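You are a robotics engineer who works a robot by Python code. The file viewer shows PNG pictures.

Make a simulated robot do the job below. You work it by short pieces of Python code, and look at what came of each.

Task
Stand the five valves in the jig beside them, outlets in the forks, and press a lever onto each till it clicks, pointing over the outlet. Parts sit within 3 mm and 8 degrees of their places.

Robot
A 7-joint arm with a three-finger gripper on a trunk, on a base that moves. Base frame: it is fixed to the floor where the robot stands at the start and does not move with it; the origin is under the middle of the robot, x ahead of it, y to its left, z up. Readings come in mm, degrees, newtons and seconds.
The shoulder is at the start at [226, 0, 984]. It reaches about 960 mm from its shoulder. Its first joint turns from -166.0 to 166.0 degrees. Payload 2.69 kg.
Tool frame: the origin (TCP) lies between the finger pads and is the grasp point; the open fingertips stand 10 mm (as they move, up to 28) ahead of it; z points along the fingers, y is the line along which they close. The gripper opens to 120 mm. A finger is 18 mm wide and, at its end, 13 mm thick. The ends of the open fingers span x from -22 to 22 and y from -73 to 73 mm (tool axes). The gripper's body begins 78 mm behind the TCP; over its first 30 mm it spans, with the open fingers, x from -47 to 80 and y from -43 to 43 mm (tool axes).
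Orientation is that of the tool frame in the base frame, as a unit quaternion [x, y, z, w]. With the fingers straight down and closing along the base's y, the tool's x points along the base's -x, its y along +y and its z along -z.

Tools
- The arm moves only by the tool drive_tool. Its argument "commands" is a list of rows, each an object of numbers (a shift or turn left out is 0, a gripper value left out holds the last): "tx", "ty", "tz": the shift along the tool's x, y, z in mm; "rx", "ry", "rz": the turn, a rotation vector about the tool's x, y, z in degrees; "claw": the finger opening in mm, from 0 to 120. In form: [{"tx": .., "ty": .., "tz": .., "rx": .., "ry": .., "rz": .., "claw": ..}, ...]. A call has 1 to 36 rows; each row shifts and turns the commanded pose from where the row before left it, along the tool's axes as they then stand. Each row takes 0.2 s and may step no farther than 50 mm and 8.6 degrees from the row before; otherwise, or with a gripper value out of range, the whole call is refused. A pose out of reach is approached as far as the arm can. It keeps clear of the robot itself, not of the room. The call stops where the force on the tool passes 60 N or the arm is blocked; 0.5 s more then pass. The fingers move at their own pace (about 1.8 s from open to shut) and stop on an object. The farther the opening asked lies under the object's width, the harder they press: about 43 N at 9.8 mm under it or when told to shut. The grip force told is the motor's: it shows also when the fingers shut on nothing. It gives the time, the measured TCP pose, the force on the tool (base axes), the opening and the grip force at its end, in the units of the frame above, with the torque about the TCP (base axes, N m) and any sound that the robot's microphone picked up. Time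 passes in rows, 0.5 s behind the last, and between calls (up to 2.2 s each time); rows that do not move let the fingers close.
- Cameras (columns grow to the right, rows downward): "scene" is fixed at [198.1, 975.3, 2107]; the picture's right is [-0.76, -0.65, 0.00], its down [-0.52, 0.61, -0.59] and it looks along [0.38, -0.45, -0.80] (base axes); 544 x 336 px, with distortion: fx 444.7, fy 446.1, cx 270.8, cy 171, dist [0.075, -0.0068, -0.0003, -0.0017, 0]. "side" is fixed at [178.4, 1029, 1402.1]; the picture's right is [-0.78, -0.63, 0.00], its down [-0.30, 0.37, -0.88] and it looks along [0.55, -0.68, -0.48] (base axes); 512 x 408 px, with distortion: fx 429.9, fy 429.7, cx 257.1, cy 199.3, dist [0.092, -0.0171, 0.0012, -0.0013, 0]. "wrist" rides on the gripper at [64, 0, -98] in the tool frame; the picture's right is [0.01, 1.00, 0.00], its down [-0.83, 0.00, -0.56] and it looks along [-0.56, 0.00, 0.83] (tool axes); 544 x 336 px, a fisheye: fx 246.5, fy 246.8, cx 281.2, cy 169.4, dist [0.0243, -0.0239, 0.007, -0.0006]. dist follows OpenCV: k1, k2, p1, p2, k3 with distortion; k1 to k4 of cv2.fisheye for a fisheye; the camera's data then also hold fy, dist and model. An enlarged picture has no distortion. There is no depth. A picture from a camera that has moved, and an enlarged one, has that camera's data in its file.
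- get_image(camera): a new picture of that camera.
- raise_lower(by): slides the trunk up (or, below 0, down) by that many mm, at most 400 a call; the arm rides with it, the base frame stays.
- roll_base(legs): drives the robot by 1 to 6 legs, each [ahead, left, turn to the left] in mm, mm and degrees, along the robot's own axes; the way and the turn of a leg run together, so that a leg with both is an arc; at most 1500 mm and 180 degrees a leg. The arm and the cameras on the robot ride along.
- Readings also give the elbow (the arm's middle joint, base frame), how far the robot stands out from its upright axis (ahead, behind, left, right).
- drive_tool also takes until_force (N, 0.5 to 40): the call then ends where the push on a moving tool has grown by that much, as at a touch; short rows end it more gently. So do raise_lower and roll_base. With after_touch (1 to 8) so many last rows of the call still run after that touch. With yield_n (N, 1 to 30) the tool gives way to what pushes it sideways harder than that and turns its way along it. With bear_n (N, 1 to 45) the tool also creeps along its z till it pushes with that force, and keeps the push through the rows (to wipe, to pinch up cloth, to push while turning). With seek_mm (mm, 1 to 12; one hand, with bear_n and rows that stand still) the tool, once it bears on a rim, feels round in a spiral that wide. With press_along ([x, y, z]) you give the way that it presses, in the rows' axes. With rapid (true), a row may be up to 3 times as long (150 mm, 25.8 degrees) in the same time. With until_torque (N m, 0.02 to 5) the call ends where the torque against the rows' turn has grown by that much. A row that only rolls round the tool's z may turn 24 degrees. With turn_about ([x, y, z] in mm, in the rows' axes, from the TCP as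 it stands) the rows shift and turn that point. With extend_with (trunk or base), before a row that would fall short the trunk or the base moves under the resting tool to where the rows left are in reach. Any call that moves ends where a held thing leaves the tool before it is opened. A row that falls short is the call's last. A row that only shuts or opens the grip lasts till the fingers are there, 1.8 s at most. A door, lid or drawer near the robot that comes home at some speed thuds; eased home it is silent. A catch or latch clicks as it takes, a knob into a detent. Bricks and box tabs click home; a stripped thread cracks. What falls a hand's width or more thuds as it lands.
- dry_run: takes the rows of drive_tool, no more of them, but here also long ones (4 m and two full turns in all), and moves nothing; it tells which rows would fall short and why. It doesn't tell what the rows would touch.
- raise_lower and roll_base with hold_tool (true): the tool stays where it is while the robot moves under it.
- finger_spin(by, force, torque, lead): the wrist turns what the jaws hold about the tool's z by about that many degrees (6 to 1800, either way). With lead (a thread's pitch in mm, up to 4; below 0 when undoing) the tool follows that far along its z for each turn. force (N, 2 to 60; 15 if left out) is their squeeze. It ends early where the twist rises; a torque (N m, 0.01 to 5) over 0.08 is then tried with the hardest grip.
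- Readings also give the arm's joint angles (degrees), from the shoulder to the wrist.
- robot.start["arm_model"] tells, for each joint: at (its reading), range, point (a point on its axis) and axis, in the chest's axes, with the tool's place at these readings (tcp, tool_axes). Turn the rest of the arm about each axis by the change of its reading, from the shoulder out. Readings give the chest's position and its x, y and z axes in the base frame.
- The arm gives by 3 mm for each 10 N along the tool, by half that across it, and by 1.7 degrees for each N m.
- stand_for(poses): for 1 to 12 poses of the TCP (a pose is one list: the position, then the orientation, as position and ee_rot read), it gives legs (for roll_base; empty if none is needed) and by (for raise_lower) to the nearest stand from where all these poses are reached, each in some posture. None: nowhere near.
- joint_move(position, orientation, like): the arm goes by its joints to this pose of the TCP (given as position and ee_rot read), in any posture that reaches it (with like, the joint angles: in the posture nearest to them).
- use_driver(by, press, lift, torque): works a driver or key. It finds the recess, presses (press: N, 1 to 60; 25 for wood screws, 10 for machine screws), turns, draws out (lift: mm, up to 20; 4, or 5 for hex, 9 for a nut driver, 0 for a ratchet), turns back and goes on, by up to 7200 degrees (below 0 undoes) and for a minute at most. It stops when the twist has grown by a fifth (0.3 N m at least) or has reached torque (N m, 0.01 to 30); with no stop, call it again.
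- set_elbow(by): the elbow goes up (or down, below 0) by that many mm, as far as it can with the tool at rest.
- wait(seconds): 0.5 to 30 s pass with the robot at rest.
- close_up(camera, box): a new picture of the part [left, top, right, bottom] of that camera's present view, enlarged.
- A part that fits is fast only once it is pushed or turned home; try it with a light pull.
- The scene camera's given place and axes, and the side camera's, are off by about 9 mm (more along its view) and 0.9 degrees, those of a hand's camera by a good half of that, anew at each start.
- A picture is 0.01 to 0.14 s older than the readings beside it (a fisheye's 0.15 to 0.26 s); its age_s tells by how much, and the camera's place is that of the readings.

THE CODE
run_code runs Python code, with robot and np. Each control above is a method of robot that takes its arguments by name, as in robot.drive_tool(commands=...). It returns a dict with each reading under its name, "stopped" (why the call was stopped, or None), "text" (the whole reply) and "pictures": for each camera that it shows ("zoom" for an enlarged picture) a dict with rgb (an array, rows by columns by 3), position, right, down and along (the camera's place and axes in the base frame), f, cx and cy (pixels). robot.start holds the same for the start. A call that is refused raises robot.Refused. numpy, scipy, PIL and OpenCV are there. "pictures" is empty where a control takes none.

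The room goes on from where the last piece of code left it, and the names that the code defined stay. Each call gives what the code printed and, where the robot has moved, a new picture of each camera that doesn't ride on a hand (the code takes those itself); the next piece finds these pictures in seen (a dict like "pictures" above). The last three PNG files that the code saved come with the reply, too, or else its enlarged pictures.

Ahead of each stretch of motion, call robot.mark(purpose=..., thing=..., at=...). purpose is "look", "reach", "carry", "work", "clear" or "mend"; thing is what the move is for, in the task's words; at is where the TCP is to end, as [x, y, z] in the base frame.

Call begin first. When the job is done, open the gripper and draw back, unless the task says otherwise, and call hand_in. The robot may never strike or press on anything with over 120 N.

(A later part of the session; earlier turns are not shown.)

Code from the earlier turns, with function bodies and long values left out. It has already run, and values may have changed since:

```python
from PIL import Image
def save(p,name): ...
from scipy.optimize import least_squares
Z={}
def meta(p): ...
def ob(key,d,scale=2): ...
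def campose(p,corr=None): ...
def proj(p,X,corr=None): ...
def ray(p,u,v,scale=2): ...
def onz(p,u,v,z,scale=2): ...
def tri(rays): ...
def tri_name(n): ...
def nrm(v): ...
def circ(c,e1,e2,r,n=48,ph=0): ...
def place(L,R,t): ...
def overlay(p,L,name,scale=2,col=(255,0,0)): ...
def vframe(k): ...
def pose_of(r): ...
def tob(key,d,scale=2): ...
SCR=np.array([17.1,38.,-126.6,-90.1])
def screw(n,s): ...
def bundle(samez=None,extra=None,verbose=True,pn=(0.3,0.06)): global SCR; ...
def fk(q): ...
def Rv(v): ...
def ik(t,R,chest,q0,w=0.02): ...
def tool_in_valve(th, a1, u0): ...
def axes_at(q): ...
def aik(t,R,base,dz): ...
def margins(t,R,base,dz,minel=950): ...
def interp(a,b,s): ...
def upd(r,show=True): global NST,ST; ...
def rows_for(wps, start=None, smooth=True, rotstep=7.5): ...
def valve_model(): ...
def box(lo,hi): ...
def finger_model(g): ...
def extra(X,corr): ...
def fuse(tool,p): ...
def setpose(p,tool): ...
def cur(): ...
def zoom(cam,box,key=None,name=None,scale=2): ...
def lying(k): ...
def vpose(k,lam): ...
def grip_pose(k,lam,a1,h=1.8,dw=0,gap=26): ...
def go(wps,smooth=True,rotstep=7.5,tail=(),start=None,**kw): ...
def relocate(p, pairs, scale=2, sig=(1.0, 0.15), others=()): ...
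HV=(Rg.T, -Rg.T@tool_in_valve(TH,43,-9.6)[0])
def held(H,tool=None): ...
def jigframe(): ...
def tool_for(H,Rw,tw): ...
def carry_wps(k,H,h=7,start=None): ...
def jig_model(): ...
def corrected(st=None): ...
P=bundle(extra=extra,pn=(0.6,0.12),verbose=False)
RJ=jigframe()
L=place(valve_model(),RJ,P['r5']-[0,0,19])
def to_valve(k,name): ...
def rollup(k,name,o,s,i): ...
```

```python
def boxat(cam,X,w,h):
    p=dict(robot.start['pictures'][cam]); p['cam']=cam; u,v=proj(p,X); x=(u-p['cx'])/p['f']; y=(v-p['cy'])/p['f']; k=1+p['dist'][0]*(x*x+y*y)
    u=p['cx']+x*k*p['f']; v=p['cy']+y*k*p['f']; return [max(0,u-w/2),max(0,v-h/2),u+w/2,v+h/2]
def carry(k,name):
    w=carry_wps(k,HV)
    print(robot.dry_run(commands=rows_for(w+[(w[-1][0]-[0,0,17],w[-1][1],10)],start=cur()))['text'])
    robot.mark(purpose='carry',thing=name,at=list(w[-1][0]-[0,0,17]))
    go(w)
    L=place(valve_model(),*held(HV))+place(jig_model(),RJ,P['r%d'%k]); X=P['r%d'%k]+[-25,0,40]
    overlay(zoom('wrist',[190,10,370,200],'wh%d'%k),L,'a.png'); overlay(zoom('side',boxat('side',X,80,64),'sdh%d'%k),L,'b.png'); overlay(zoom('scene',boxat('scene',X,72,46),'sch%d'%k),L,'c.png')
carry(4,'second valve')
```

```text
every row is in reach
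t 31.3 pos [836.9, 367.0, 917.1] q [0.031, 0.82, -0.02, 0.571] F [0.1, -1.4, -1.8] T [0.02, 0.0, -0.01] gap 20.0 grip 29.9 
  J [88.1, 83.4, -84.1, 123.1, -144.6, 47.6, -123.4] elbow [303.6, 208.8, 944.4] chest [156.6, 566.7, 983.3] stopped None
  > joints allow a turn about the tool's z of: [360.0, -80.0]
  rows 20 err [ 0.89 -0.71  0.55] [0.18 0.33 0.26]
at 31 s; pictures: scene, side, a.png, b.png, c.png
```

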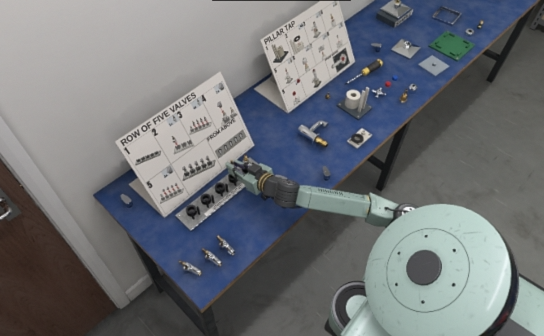

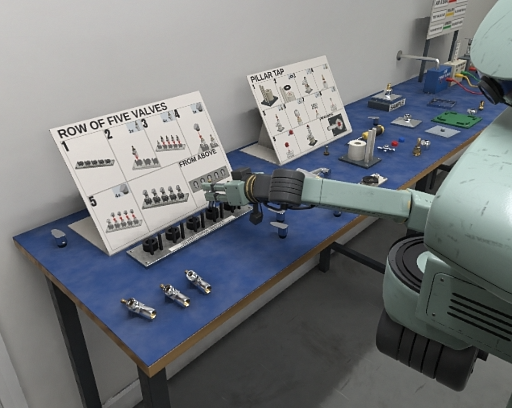

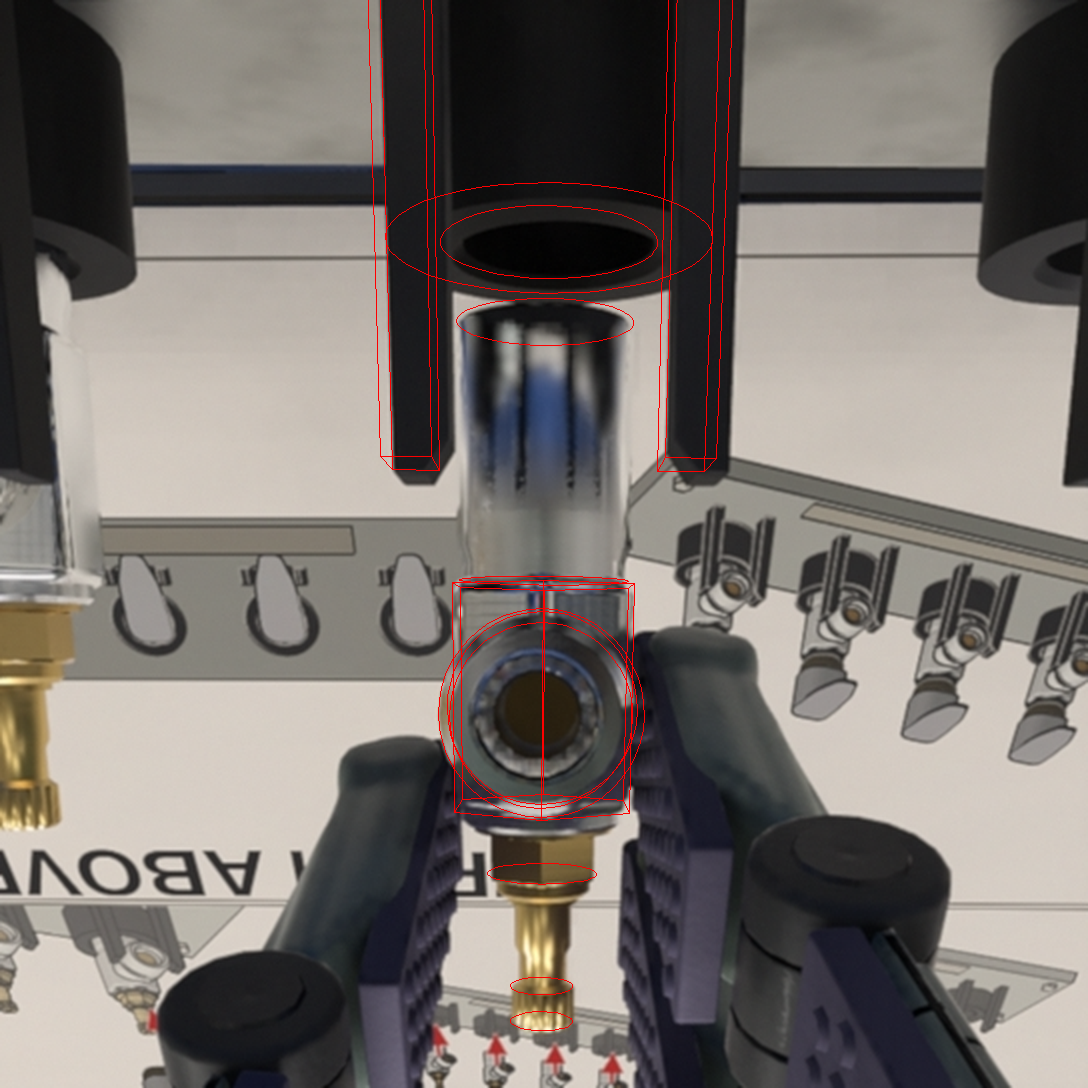

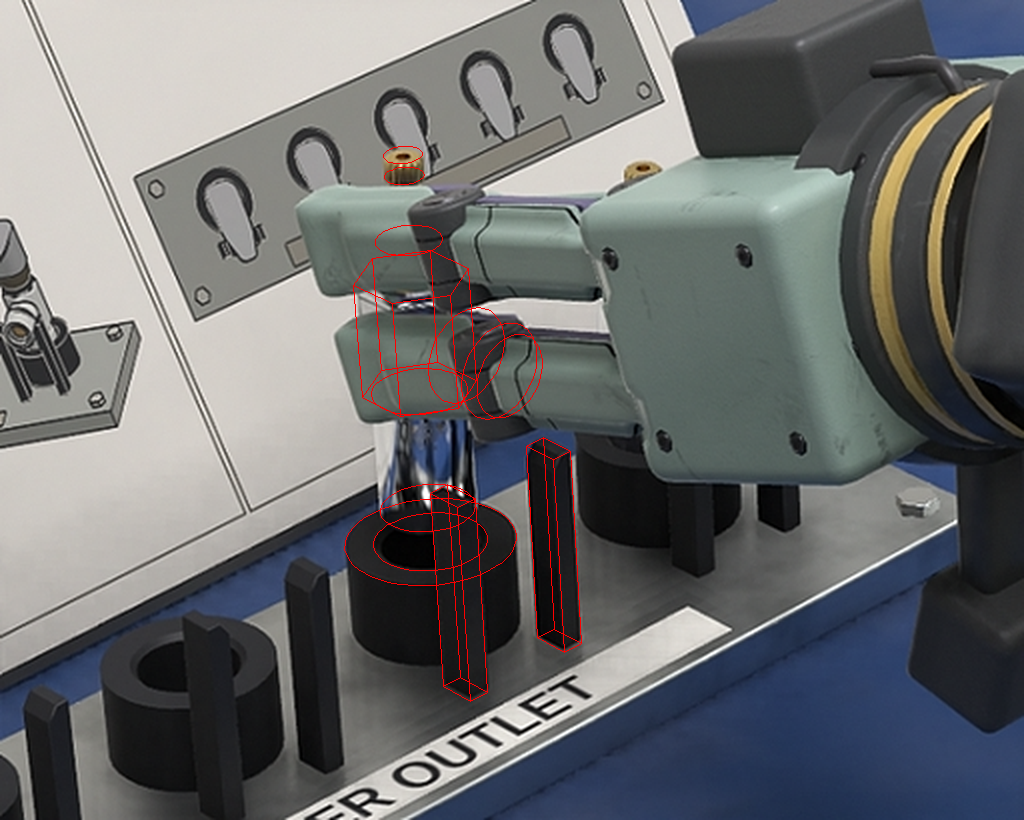

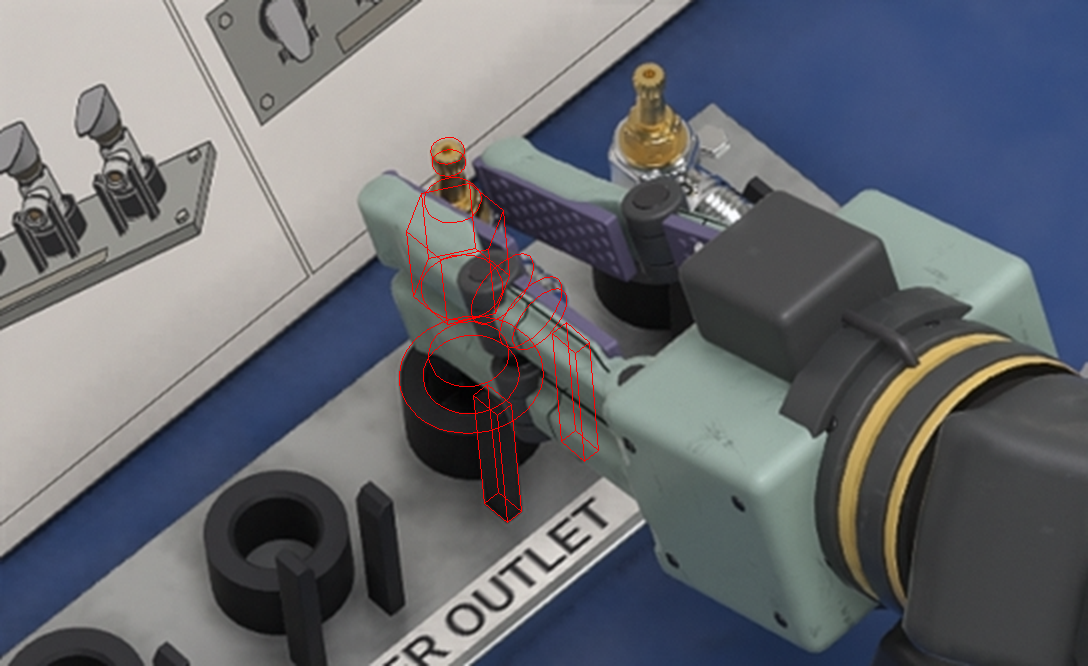

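```python
def reloc2(world=(),tool=(),sig=(0.7,0.15),scale=2):
    t,R=cur()
    def f(x):
        T=(t+x[:3],Rv(x[3:])@R); r=[x[:3]/sig[0],x[3:]/sig[1]]
        for k,X,uv in world:
            q=dict(Z[k]); setpose(q,T); r.append(proj(q,X)-((np.array(uv)+.5)/scale-.5))
        for k,X,uv in tool: r.append((proj(Z[k],T[0]+T[1]@X)-((np.array(uv)+.5)/scale-.5))/1.2)
        return np.concatenate(r)
    s=least_squares(f,np.zeros(6)); print('shift',s.x,'res',s.fun[6:].round(1)); return t+s.x[:3],Rv(s.x[3:])@R
def insert(k,name,ring,sd,sc,stem_sd,stem_sc):
    tob('sdh%d'%k,sd); tob('sch%d'%k,sc); ob('wh%d'%k,{'r%d'%k:ring}); top=HV[0]@[0,0,78.8]+HV[1]
    tl=[('sdh%d'%k,screw(n,SCR),uv) for n,uv in sd.items()]+[('sch%d'%k,screw(n,SCR),uv) for n,uv in sc.items()]+[('sdh%d'%k,top,stem_sd),('sch%d'%k,top,stem_sc)]
    st=reloc2([('wh%d'%k,P['r%d'%k],ring)],tl)
    print('inlet-ring',held(HV,st)[1]-P['r%d'%k])
    b1=tool_for(HV,RJ,P['r%d'%k]+[0,0,3]); b2=tool_for(HV,RJ,P['r%d'%k]+[0,0,-10])
    robot.mark(purpose='carry',thing=name,at=list(b2[0]))
    r=go([(b1[0],b1[1],3),(b2[0],b2[1],4)],start=st,until_force=6)
    if r['stopped'] is None and abs(cur()[0][2]-b2[0][2])<2.5 and np.linalg.norm(r['ft_force'])<5:
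        robot.mark(purpose='clear',thing=name,at=list(b2[0])); upd(robot.drive_tool(commands=[dict(claw=27)]))
    overlay(zoom('wrist',[190,10,370,200],'wi%d'%k),place(valve_model(),RJ,P['r%d'%k]-[0,0,18]),'a.png')
insert(4,'second valve',(560,250),dict(C=(610,258),A=(744,255),D=(664,440),B=(798,443)),dict(C=(630,444),A=(739,503),D=(672,561),B=(781,620)),(402,157),(447,150))
```

```text
shift [ 0.15 -0.78 -0.54 -0.14 -0.01  0.05] res [-1.1  0.1  0.   0.2 -0.2  0.2  0.1  0.3 -0.  -0.1 -0.4  0.2 -0.5 -0.2  0.2 -0.5 -0.2 -0.4  1.2 -1.   1.  -0.4]
inlet-ring [ 0.71 -1.32  6.88]
t 33.0 pos [836.7, 369.0, 910.4] q [0.033, 0.816, -0.022, 0.577] F [0.1, 0.1, 1.3] T [0.01, -0.02, 0.0] gap 20.0 grip 29.1 
  J [88.1, 81.9, -84.7, 123.7, -147.4, 48.1, -122.4] elbow [303.4, 214.0, 936.9] chest [156.5, 566.8, 983.2] stopped stopped in row 6: the force on the tool changed by as much as was asked; the commanded pose now lies on the row's line, as far along as the tool got
  > joints allow a turn about the tool's z of: [360.0, -90.0]
  > stopped in row 6: the force on the tool changed by as much as was asked; the commanded pose now lies on the row's line, as far along as the tool got
  rows 7 err [ 1.12  1.12 11.36] [ 0.15 -0.54 -0.07]
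at 33 s; pictures: scene, side, a.png
```

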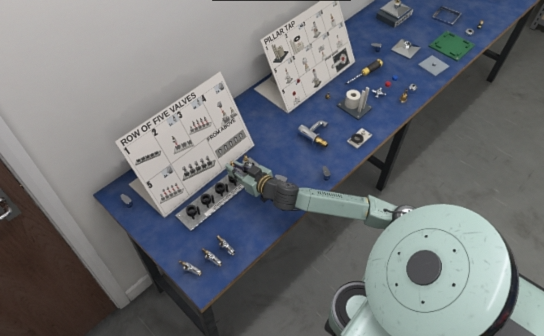

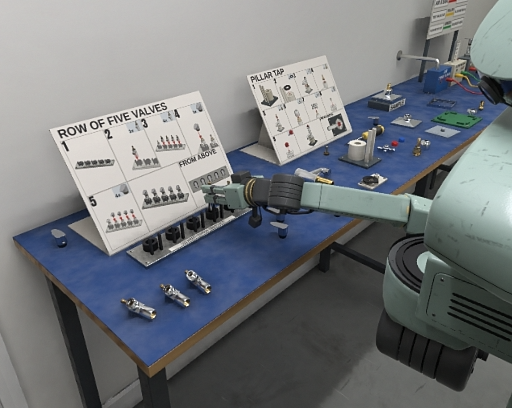

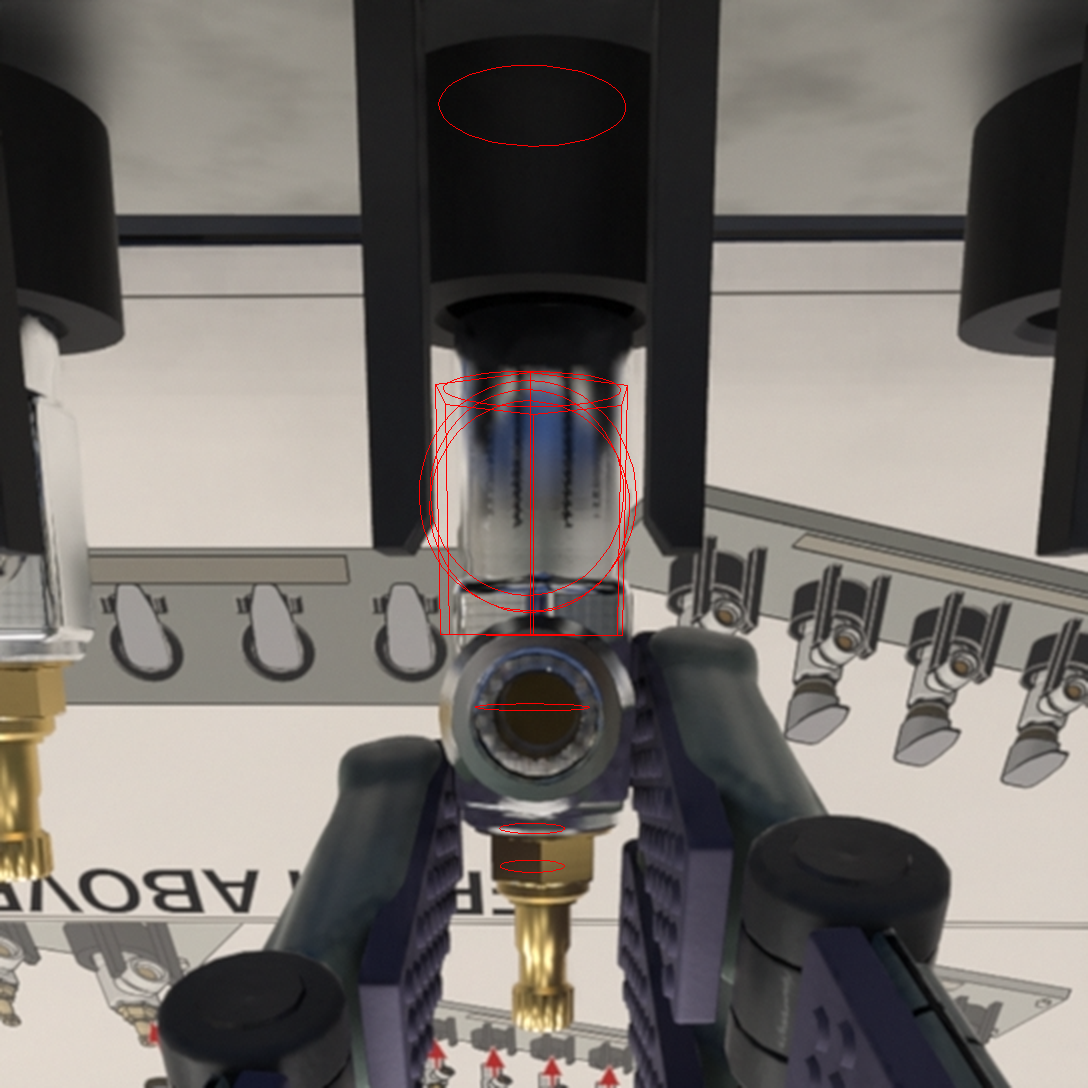

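```python
k=4
L=place(valve_model(),*held(HV))+place(jig_model(),RJ,P['r%d'%k]); X=P['r%d'%k]+[-25,0,40]
overlay(zoom('side',boxat('side',X,80,64),'sdx'),L,'a.png'); overlay(zoom('scene',boxat('scene',X,72,46),'scx'),L,'b.png')
p=zoom('side',boxat('side',P['r4']+[0,0,5],36,29),'sdy'); Image.fromarray((255*(p['rgb']/255.)**.5).astype(np.uint8)).resize((1024,820),Image.LANCZOS).save('c.png')
print(proj(p,P['r4'])*2+.5, proj(p,held(HV)[1])*2+.5)
```

```text
[503.34 459.26] [479.28 443.86]
at 33 s; pictures: a.png, b.png, c.png
```

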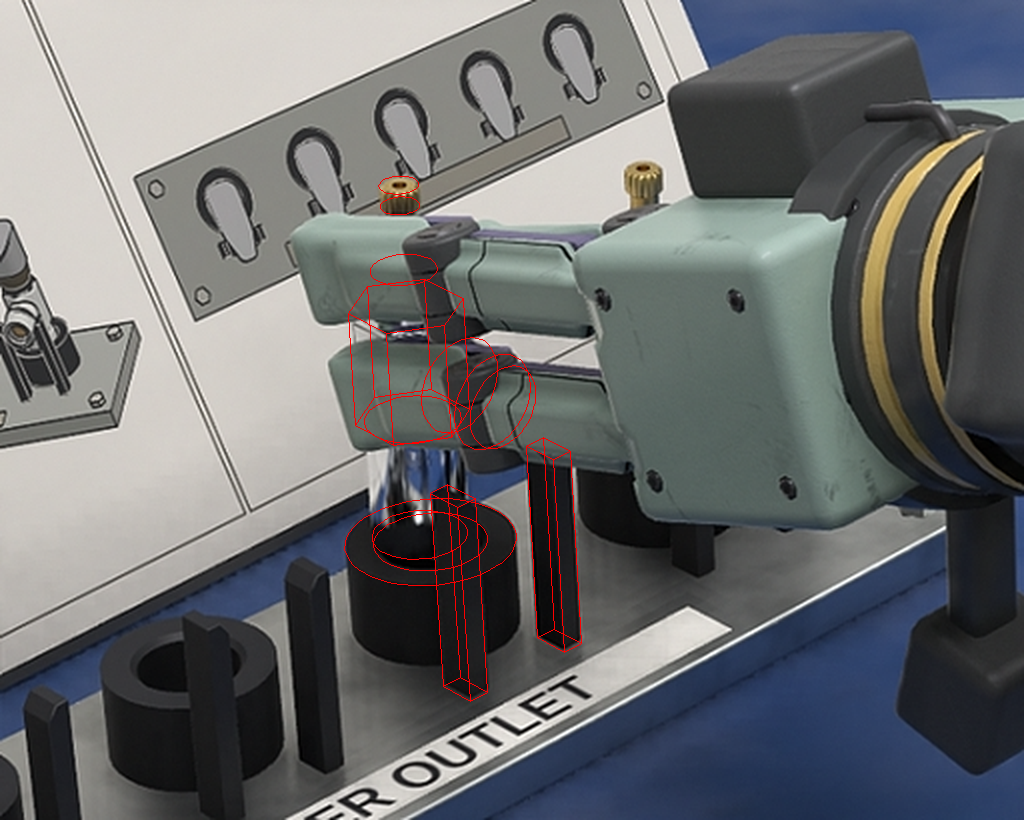

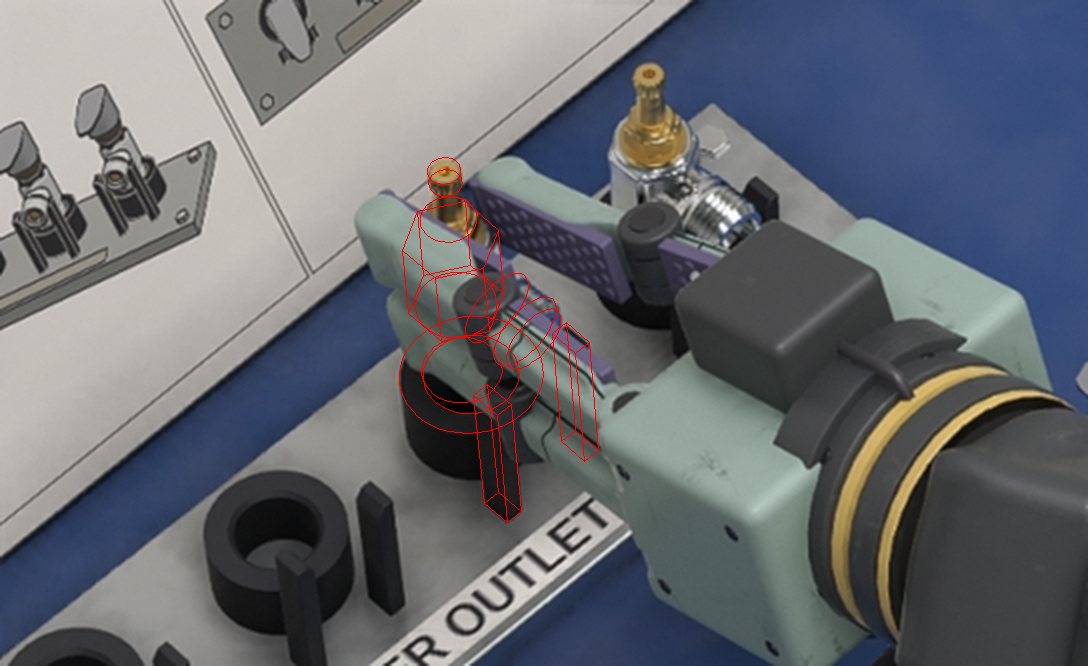

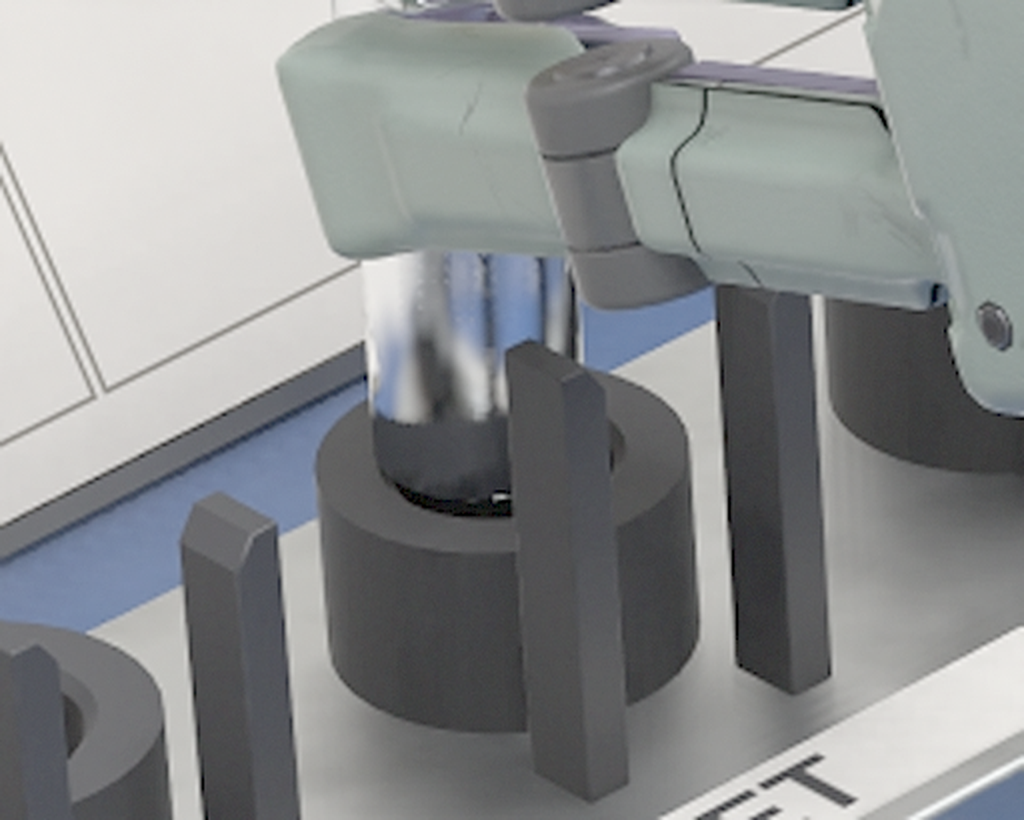

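```python
t,R=cur(); d=np.array([-2.1,-0.7,0])
robot.mark(purpose='carry',thing='second valve',at=list(t+d+[0,0,-10.5]))
r=go([(t+d*.6+[0,0,1.0],R,3),(t+d+[0,0,.6],R,3),(t+d+[0,0,-3],R,2),(t+d+[0,0,-10.3],R,4)],until_force=7)
overlay(zoom('wrist',[190,10,370,200],'wi4'),place(valve_model(),*held(HV)),'a.png')
```

```text
t 34.7 pos [835.4, 368.0, 900.2] q [0.034, 0.816, -0.022, 0.576] F [-0.9, 1.6, -1.0] T [0.02, 0.02, 0.01] gap 20.0 grip 29.8 
  J [88.6, 80.7, -85.8, 124.0, -148.9, 47.8, -122.3] elbow [299.9, 212.0, 928.3] chest [156.6, 566.8, 983.3] stopped None
  > joints allow a turn about the tool's z of: [360.0, -90.0]
  rows 7 err [-0.23  0.05  0.4 ] [ 0.04  0.14 -0.14]
at 35 s; pictures: scene, side, a.png
```

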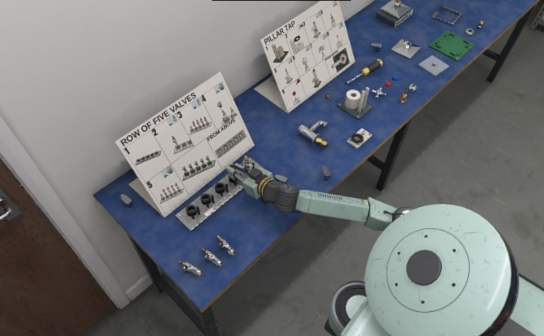

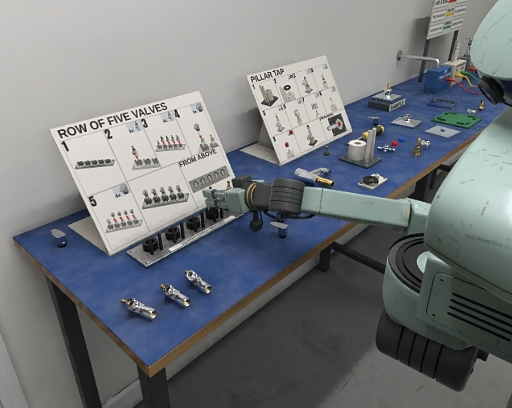

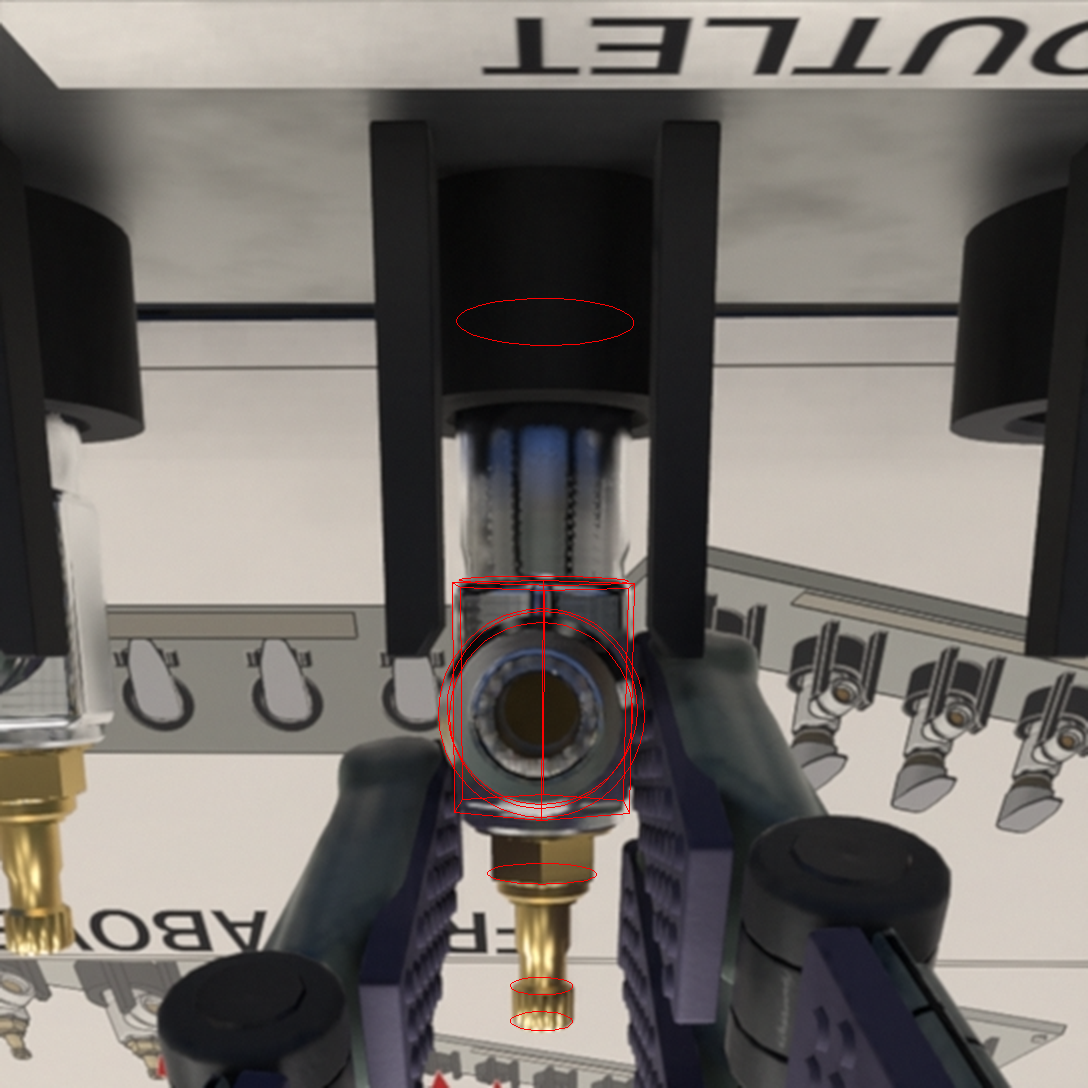

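```python
robot.mark(purpose='clear',thing='second valve',at=list(cur()[0])); upd(robot.drive_tool(commands=[dict(claw=27)]))
to_valve(3,'third valve')
L=sum([place(valve_model(),RJ,P['r%d'%k]-[0,0,18]) for k in (4,5)],[])
overlay(zoom('side',[185,172,260,232],'sd_s4'),L,'b.png')
```

```text
t 35.2 pos [834.1, 367.9, 899.7] q [0.034, 0.816, -0.022, 0.576] F [-0.4, 0.1, 0.2] T [0.01, -0.03, -0.01] gap 27.3 grip 0.1 
  J [88.6, 80.8, -85.9, 123.9, -148.8, 47.7, -122.4] elbow [300.5, 212.5, 927.6] chest [156.6, 566.8, 983.3] stopped None
  > mean force: [-0.23, 0.51, -0.58]
  > joints allow a turn about the tool's z of: [360.0, -90.0]
every row is in reach
t 39.5 pos [734.3, 581.7, 864.1] q [0.11, 0.954, -0.208, -0.186] F [0.1, -0.2, 0.0] T [-0.01, 0.05, 0.05] gap 27.3 grip 0.1 
  J [30.9, 111.5, -103.2, 83.2, -63.2, 112.7, -118.6] elbow [566.8, 424.6, 1108.6] chest [156.6, 566.7, 983.1] stopped None
  > joints allow a turn about the tool's z of: [290.0, -50.0]
  rows 20 err [-0.24  0.32 -0.12] [-0.07  0.12 -0.05]
at 40 s; pictures: scene, side, a.png, b.png
```

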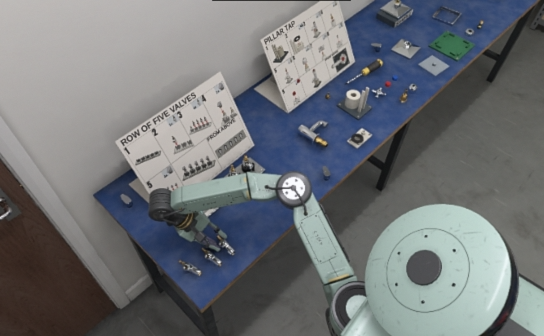

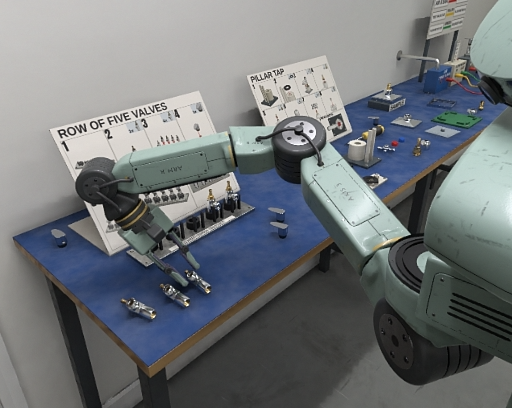

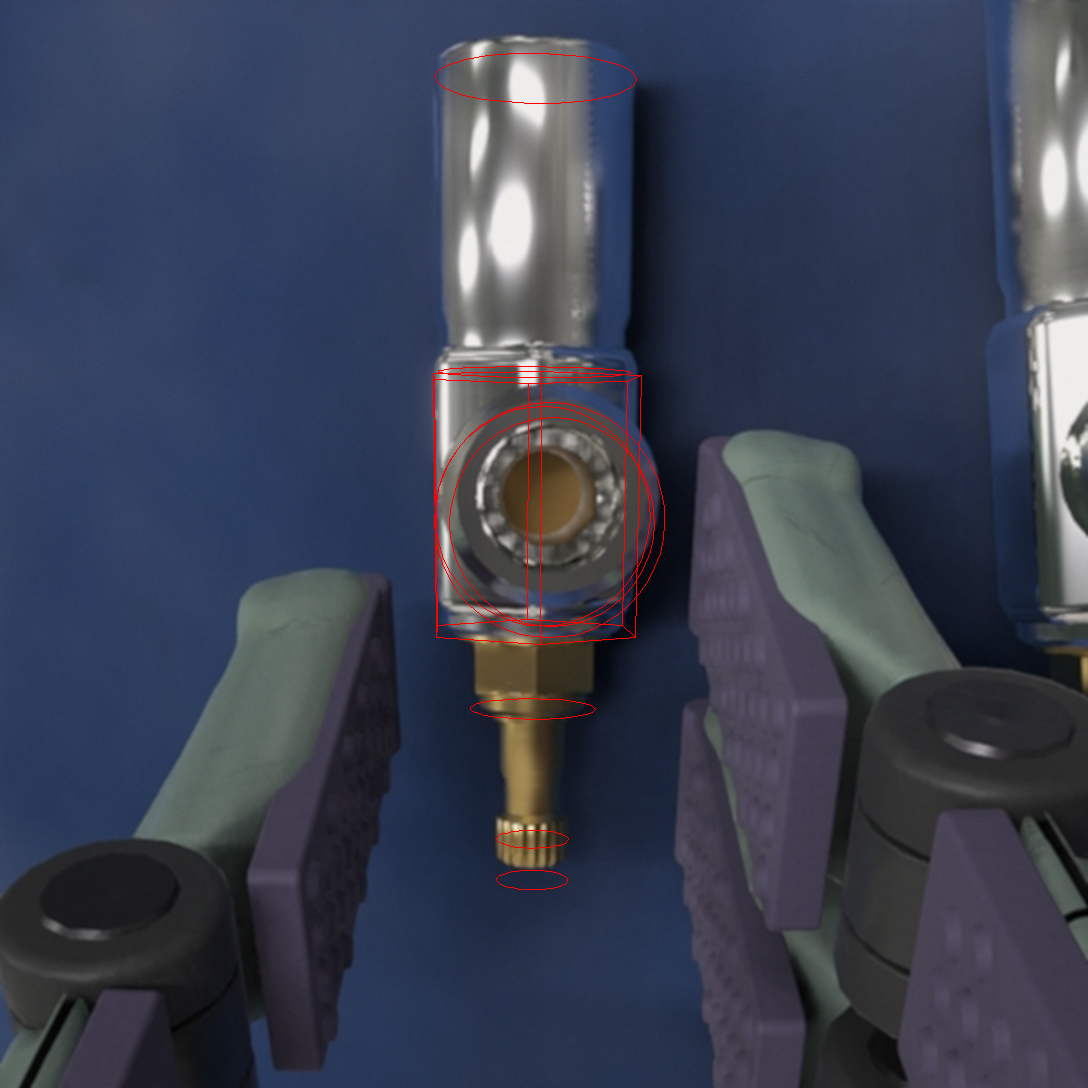

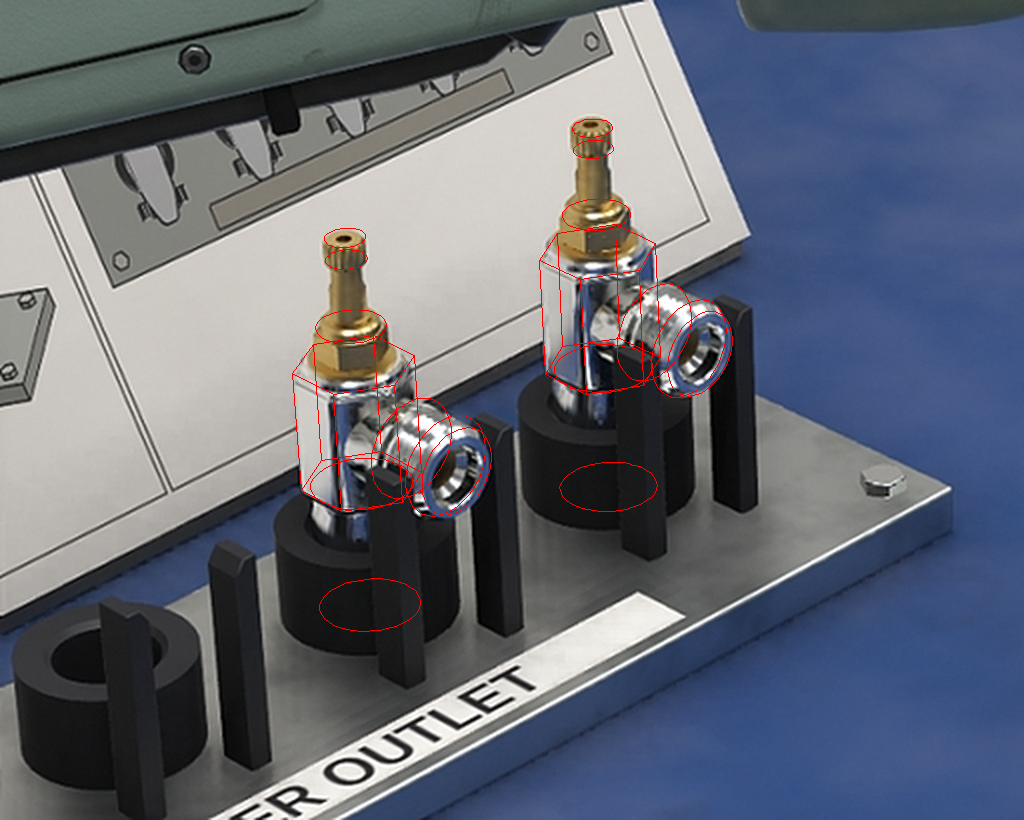

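```python
ob('sd_s4',dict(top5=(591,125),top4=(344,239))); ob('scx',dict(top5=(649,73)))
rollup(3,'third valve',(550,494),(530,842),(534,61))
```

```text
shift [ 1.89  0.06  0.3  -0.    0.   -0.04] res [ 0.11  0.96 -0.27  0.09  0.17 -0.44]
t 41.8 pos [727.3, 558.6, 855.6] q [0.071, 0.982, 0.013, -0.172] F [-0.5, -0.7, 0.7] T [0.05, -0.01, 0.01] gap 20.0 grip 28.0 
  J [47.9, 105.4, -92.0, 90.1, -59.1, 100.7, -128.8] elbow [517.3, 332.2, 1078.9] chest [156.6, 566.8, 983.2] stopped None
  > joints allow a turn about the tool's z of: [310.0, -50.0]
  rows 7 err [-2.07  0.28 -0.05] [ 0.03 -0.09  0.22]
at 42 s; pictures: scene, side, a.png
```

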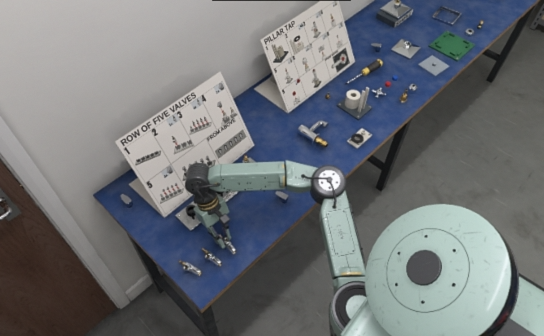

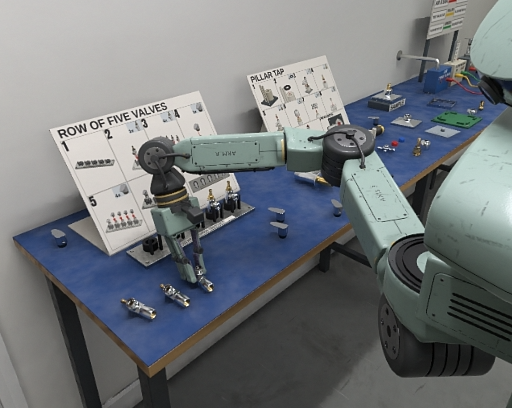

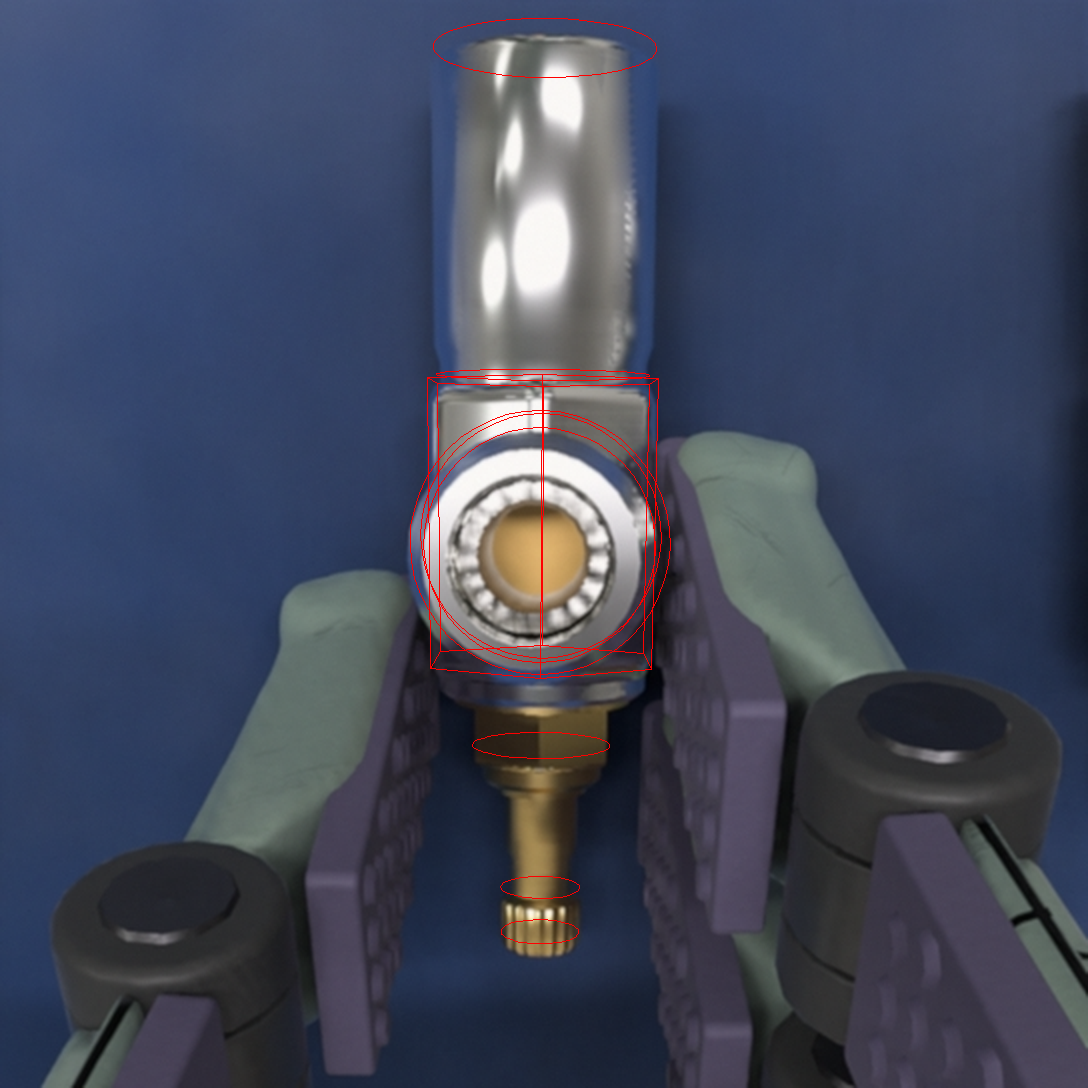

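```python
def carry(k,name,h=4.5):
    w=carry_wps(k,HV,h)
    d=robot.dry_run(commands=rows_for(w+[(w[-1][0]-[0,0,10+h],w[-1][1],10)],start=cur()))['text']; print(d)
    if 'every row' not in d: return
    robot.mark(purpose='carry',thing=name,at=list(w[-1][0]-[0,0,10+h]))
    go(w)
    L=place(valve_model(),*held(HV))+place(jig_model(),RJ,P['r%d'%k]); X=P['r%d'%k]+[-25,0,40]
    overlay(zoom('wrist',[190,10,370,200],'wh%d'%k),L,'a.png'); overlay(zoom('side',boxat('side',X,80,64),'sdh%d'%k),L,'b.png'); overlay(zoom('scene',boxat('scene',X,72,46),'sch%d'%k),L,'c.png')
carry(3,'third valve',4)
```

```text
every row is in reach
t 46.2 pos [840.0, 431.0, 912.0] q [0.033, 0.82, -0.022, 0.571] F [-0.9, 0.4, -1.4] T [-0.01, -0.01, -0.02] gap 20.0 grip 30.1 
  J [81.7, 89.2, -88.2, 127.3, -152.6, 53.8, -108.2] elbow [342.1, 217.4, 981.1] chest [156.6, 566.8, 983.4] stopped None
  > joints allow a turn about the tool's z of: [350.0, -60.0]
  rows 20 err [ 0.07  0.56 -0.84] [ 0.16  0.22 -0.06]
at 46 s; pictures: scene, side, a.png, b.png, c.png
```

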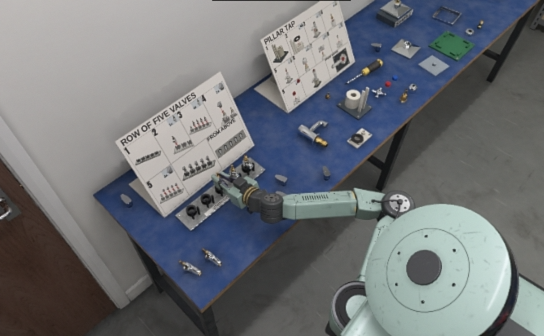

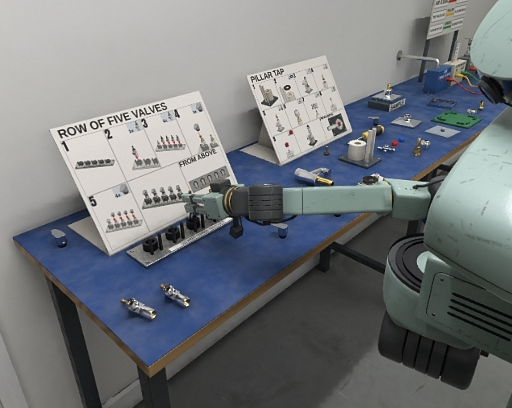

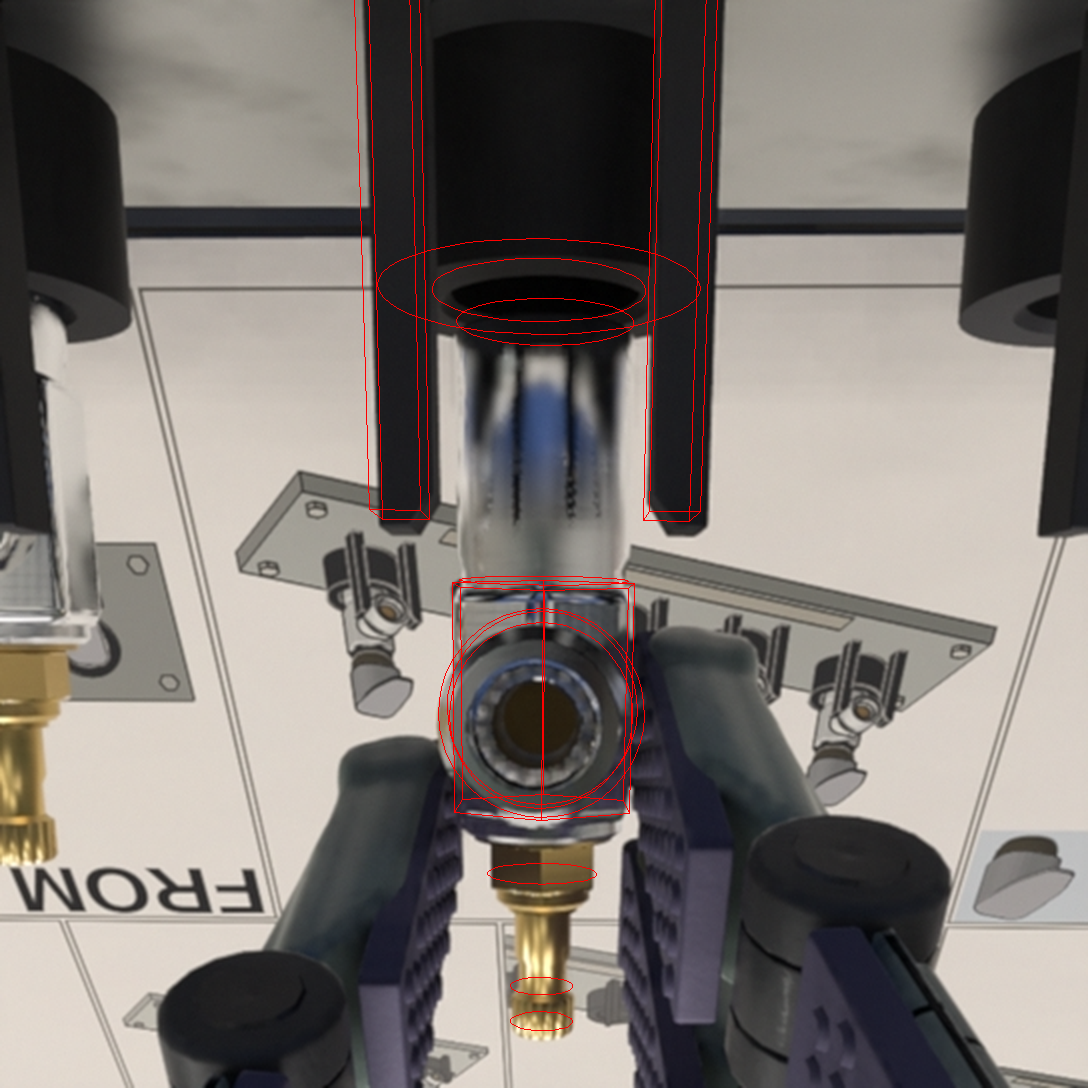

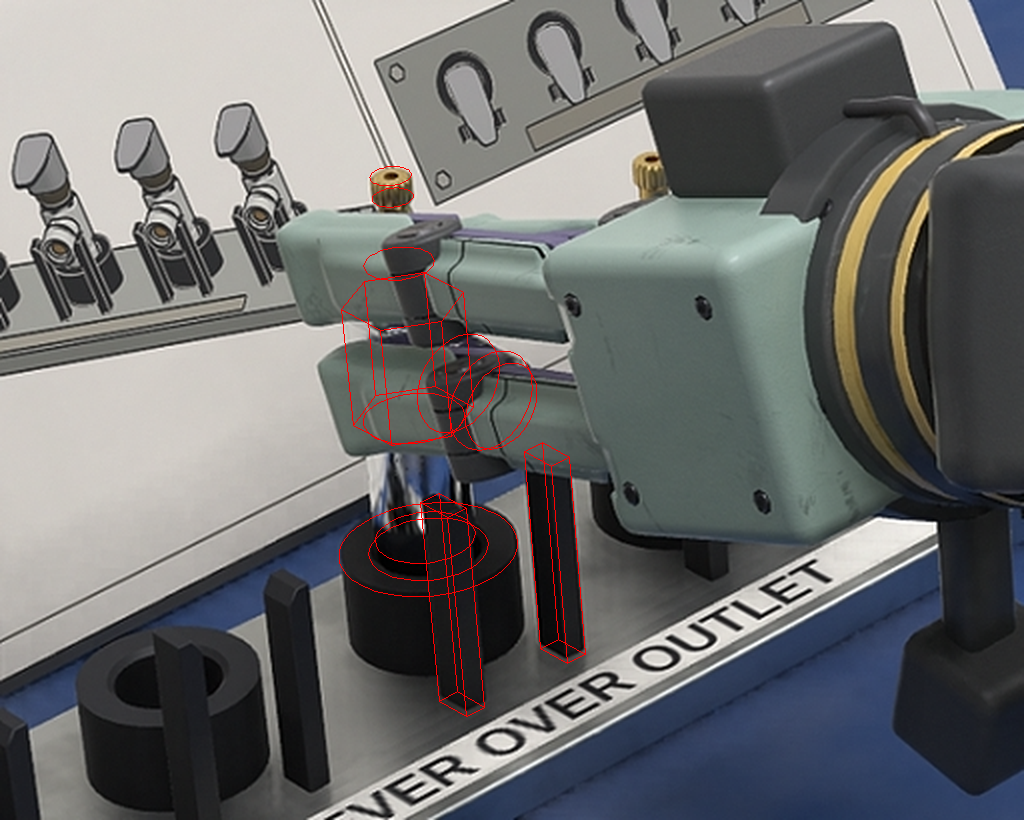

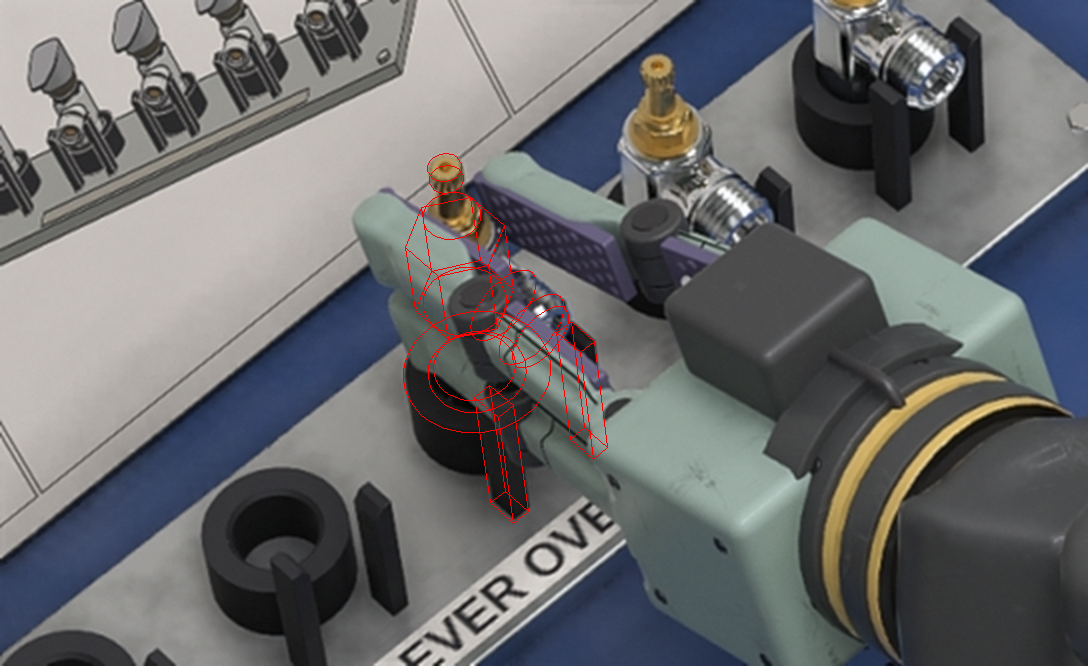

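```python
def insert(k,name,ring,sd,sc,stem_sd,stem_sc,da=0):
    tob('sdh%d'%k,sd); tob('sch%d'%k,sc); ob('wh%d'%k,{'r%d'%k:ring}); top=HV[0]@[0,0,78.8+da]+HV[1]
    tl=[('sdh%d'%k,screw(n,SCR),uv) for n,uv in sd.items()]+[('sch%d'%k,screw(n,SCR),uv) for n,uv in sc.items()]+[('sdh%d'%k,top,stem_sd),('sch%d'%k,top,stem_sc)]
    st=reloc2([('wh%d'%k,P['r%d'%k],ring)],tl)
    d=held(HV,st)[1]-P['r%d'%k]; print('inlet-ring',d)
    b1=(st[0]-d+[-0.2,0,min(2,d[2])],st[1]); b2=(st[0]-d+[-0.2,0,-10],st[1])
    robot.mark(purpose='carry',thing=name,at=list(b2[0]))
    r=go([(b1[0],b1[1],3),(b2[0],b2[1],3)],start=st,until_force=6)
    ok=r['stopped'] is None and abs(cur()[0][2]-b2[0][2])<2.8 and np.linalg.norm(r['ft_force'])<5
    if ok:
        robot.mark(purpose='clear',thing=name,at=list(b2[0])); upd(robot.drive_tool(commands=[dict(claw=27)]))
    overlay(zoom('wrist',[190,10,370,200],'wi%d'%k),place(valve_model(),RJ,P['r%d'%k]-[0,0,18]),'a.png')
    return ok
ob('sch3',dict(top4=(657,65)))
insert(3,'third valve',(545,300),dict(C=(572,305),A=(704,308),D=(630,493),B=(763,502)),dict(C=(614,481),A=(721,545),D=(661,597)),(391,176),(445,167),da=1)
```

```text
shift [ 0.04 -0.36 -0.83 -0.1  -0.04 -0.02] res [-0.7  0.4  0.6 -0.3 -0.1 -0.4  0.8  0.2 -0.1 -0.2 -0.3  0.5 -0.6  0.4 -0.3 -0.1  0.3 -1.2  0.2 -0.7]
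inlet-ring [-0.09  0.22  2.25]
t 47.8 pos [841.6, 430.1, 908.3] q [0.033, 0.82, -0.022, 0.571] F [-0.6, -0.2, -0.9] T [0.03, 0.02, -0.03] gap 20.0 grip 30.0 
  J [81.7, 89.0, -88.4, 127.2, -152.9, 53.7, -108.2] elbow [343.1, 216.9, 979.8] chest [156.6, 566.7, 983.4] stopped stopped in row 5: the force on the tool changed by as much as was asked; the commanded pose now lies on the row's line, as far along as the tool got
  > joints allow a turn about the tool's z of: [350.0, -60.0]
  > stopped in row 5: the force on the tool changed by as much as was asked; the commanded pose now lies on the row's line, as far along as the tool got
  rows 6 err [ 1.48 -0.19  9.98] [ 0.08  0.09 -0.01]
at 48 s; pictures: scene, side, a.png
```

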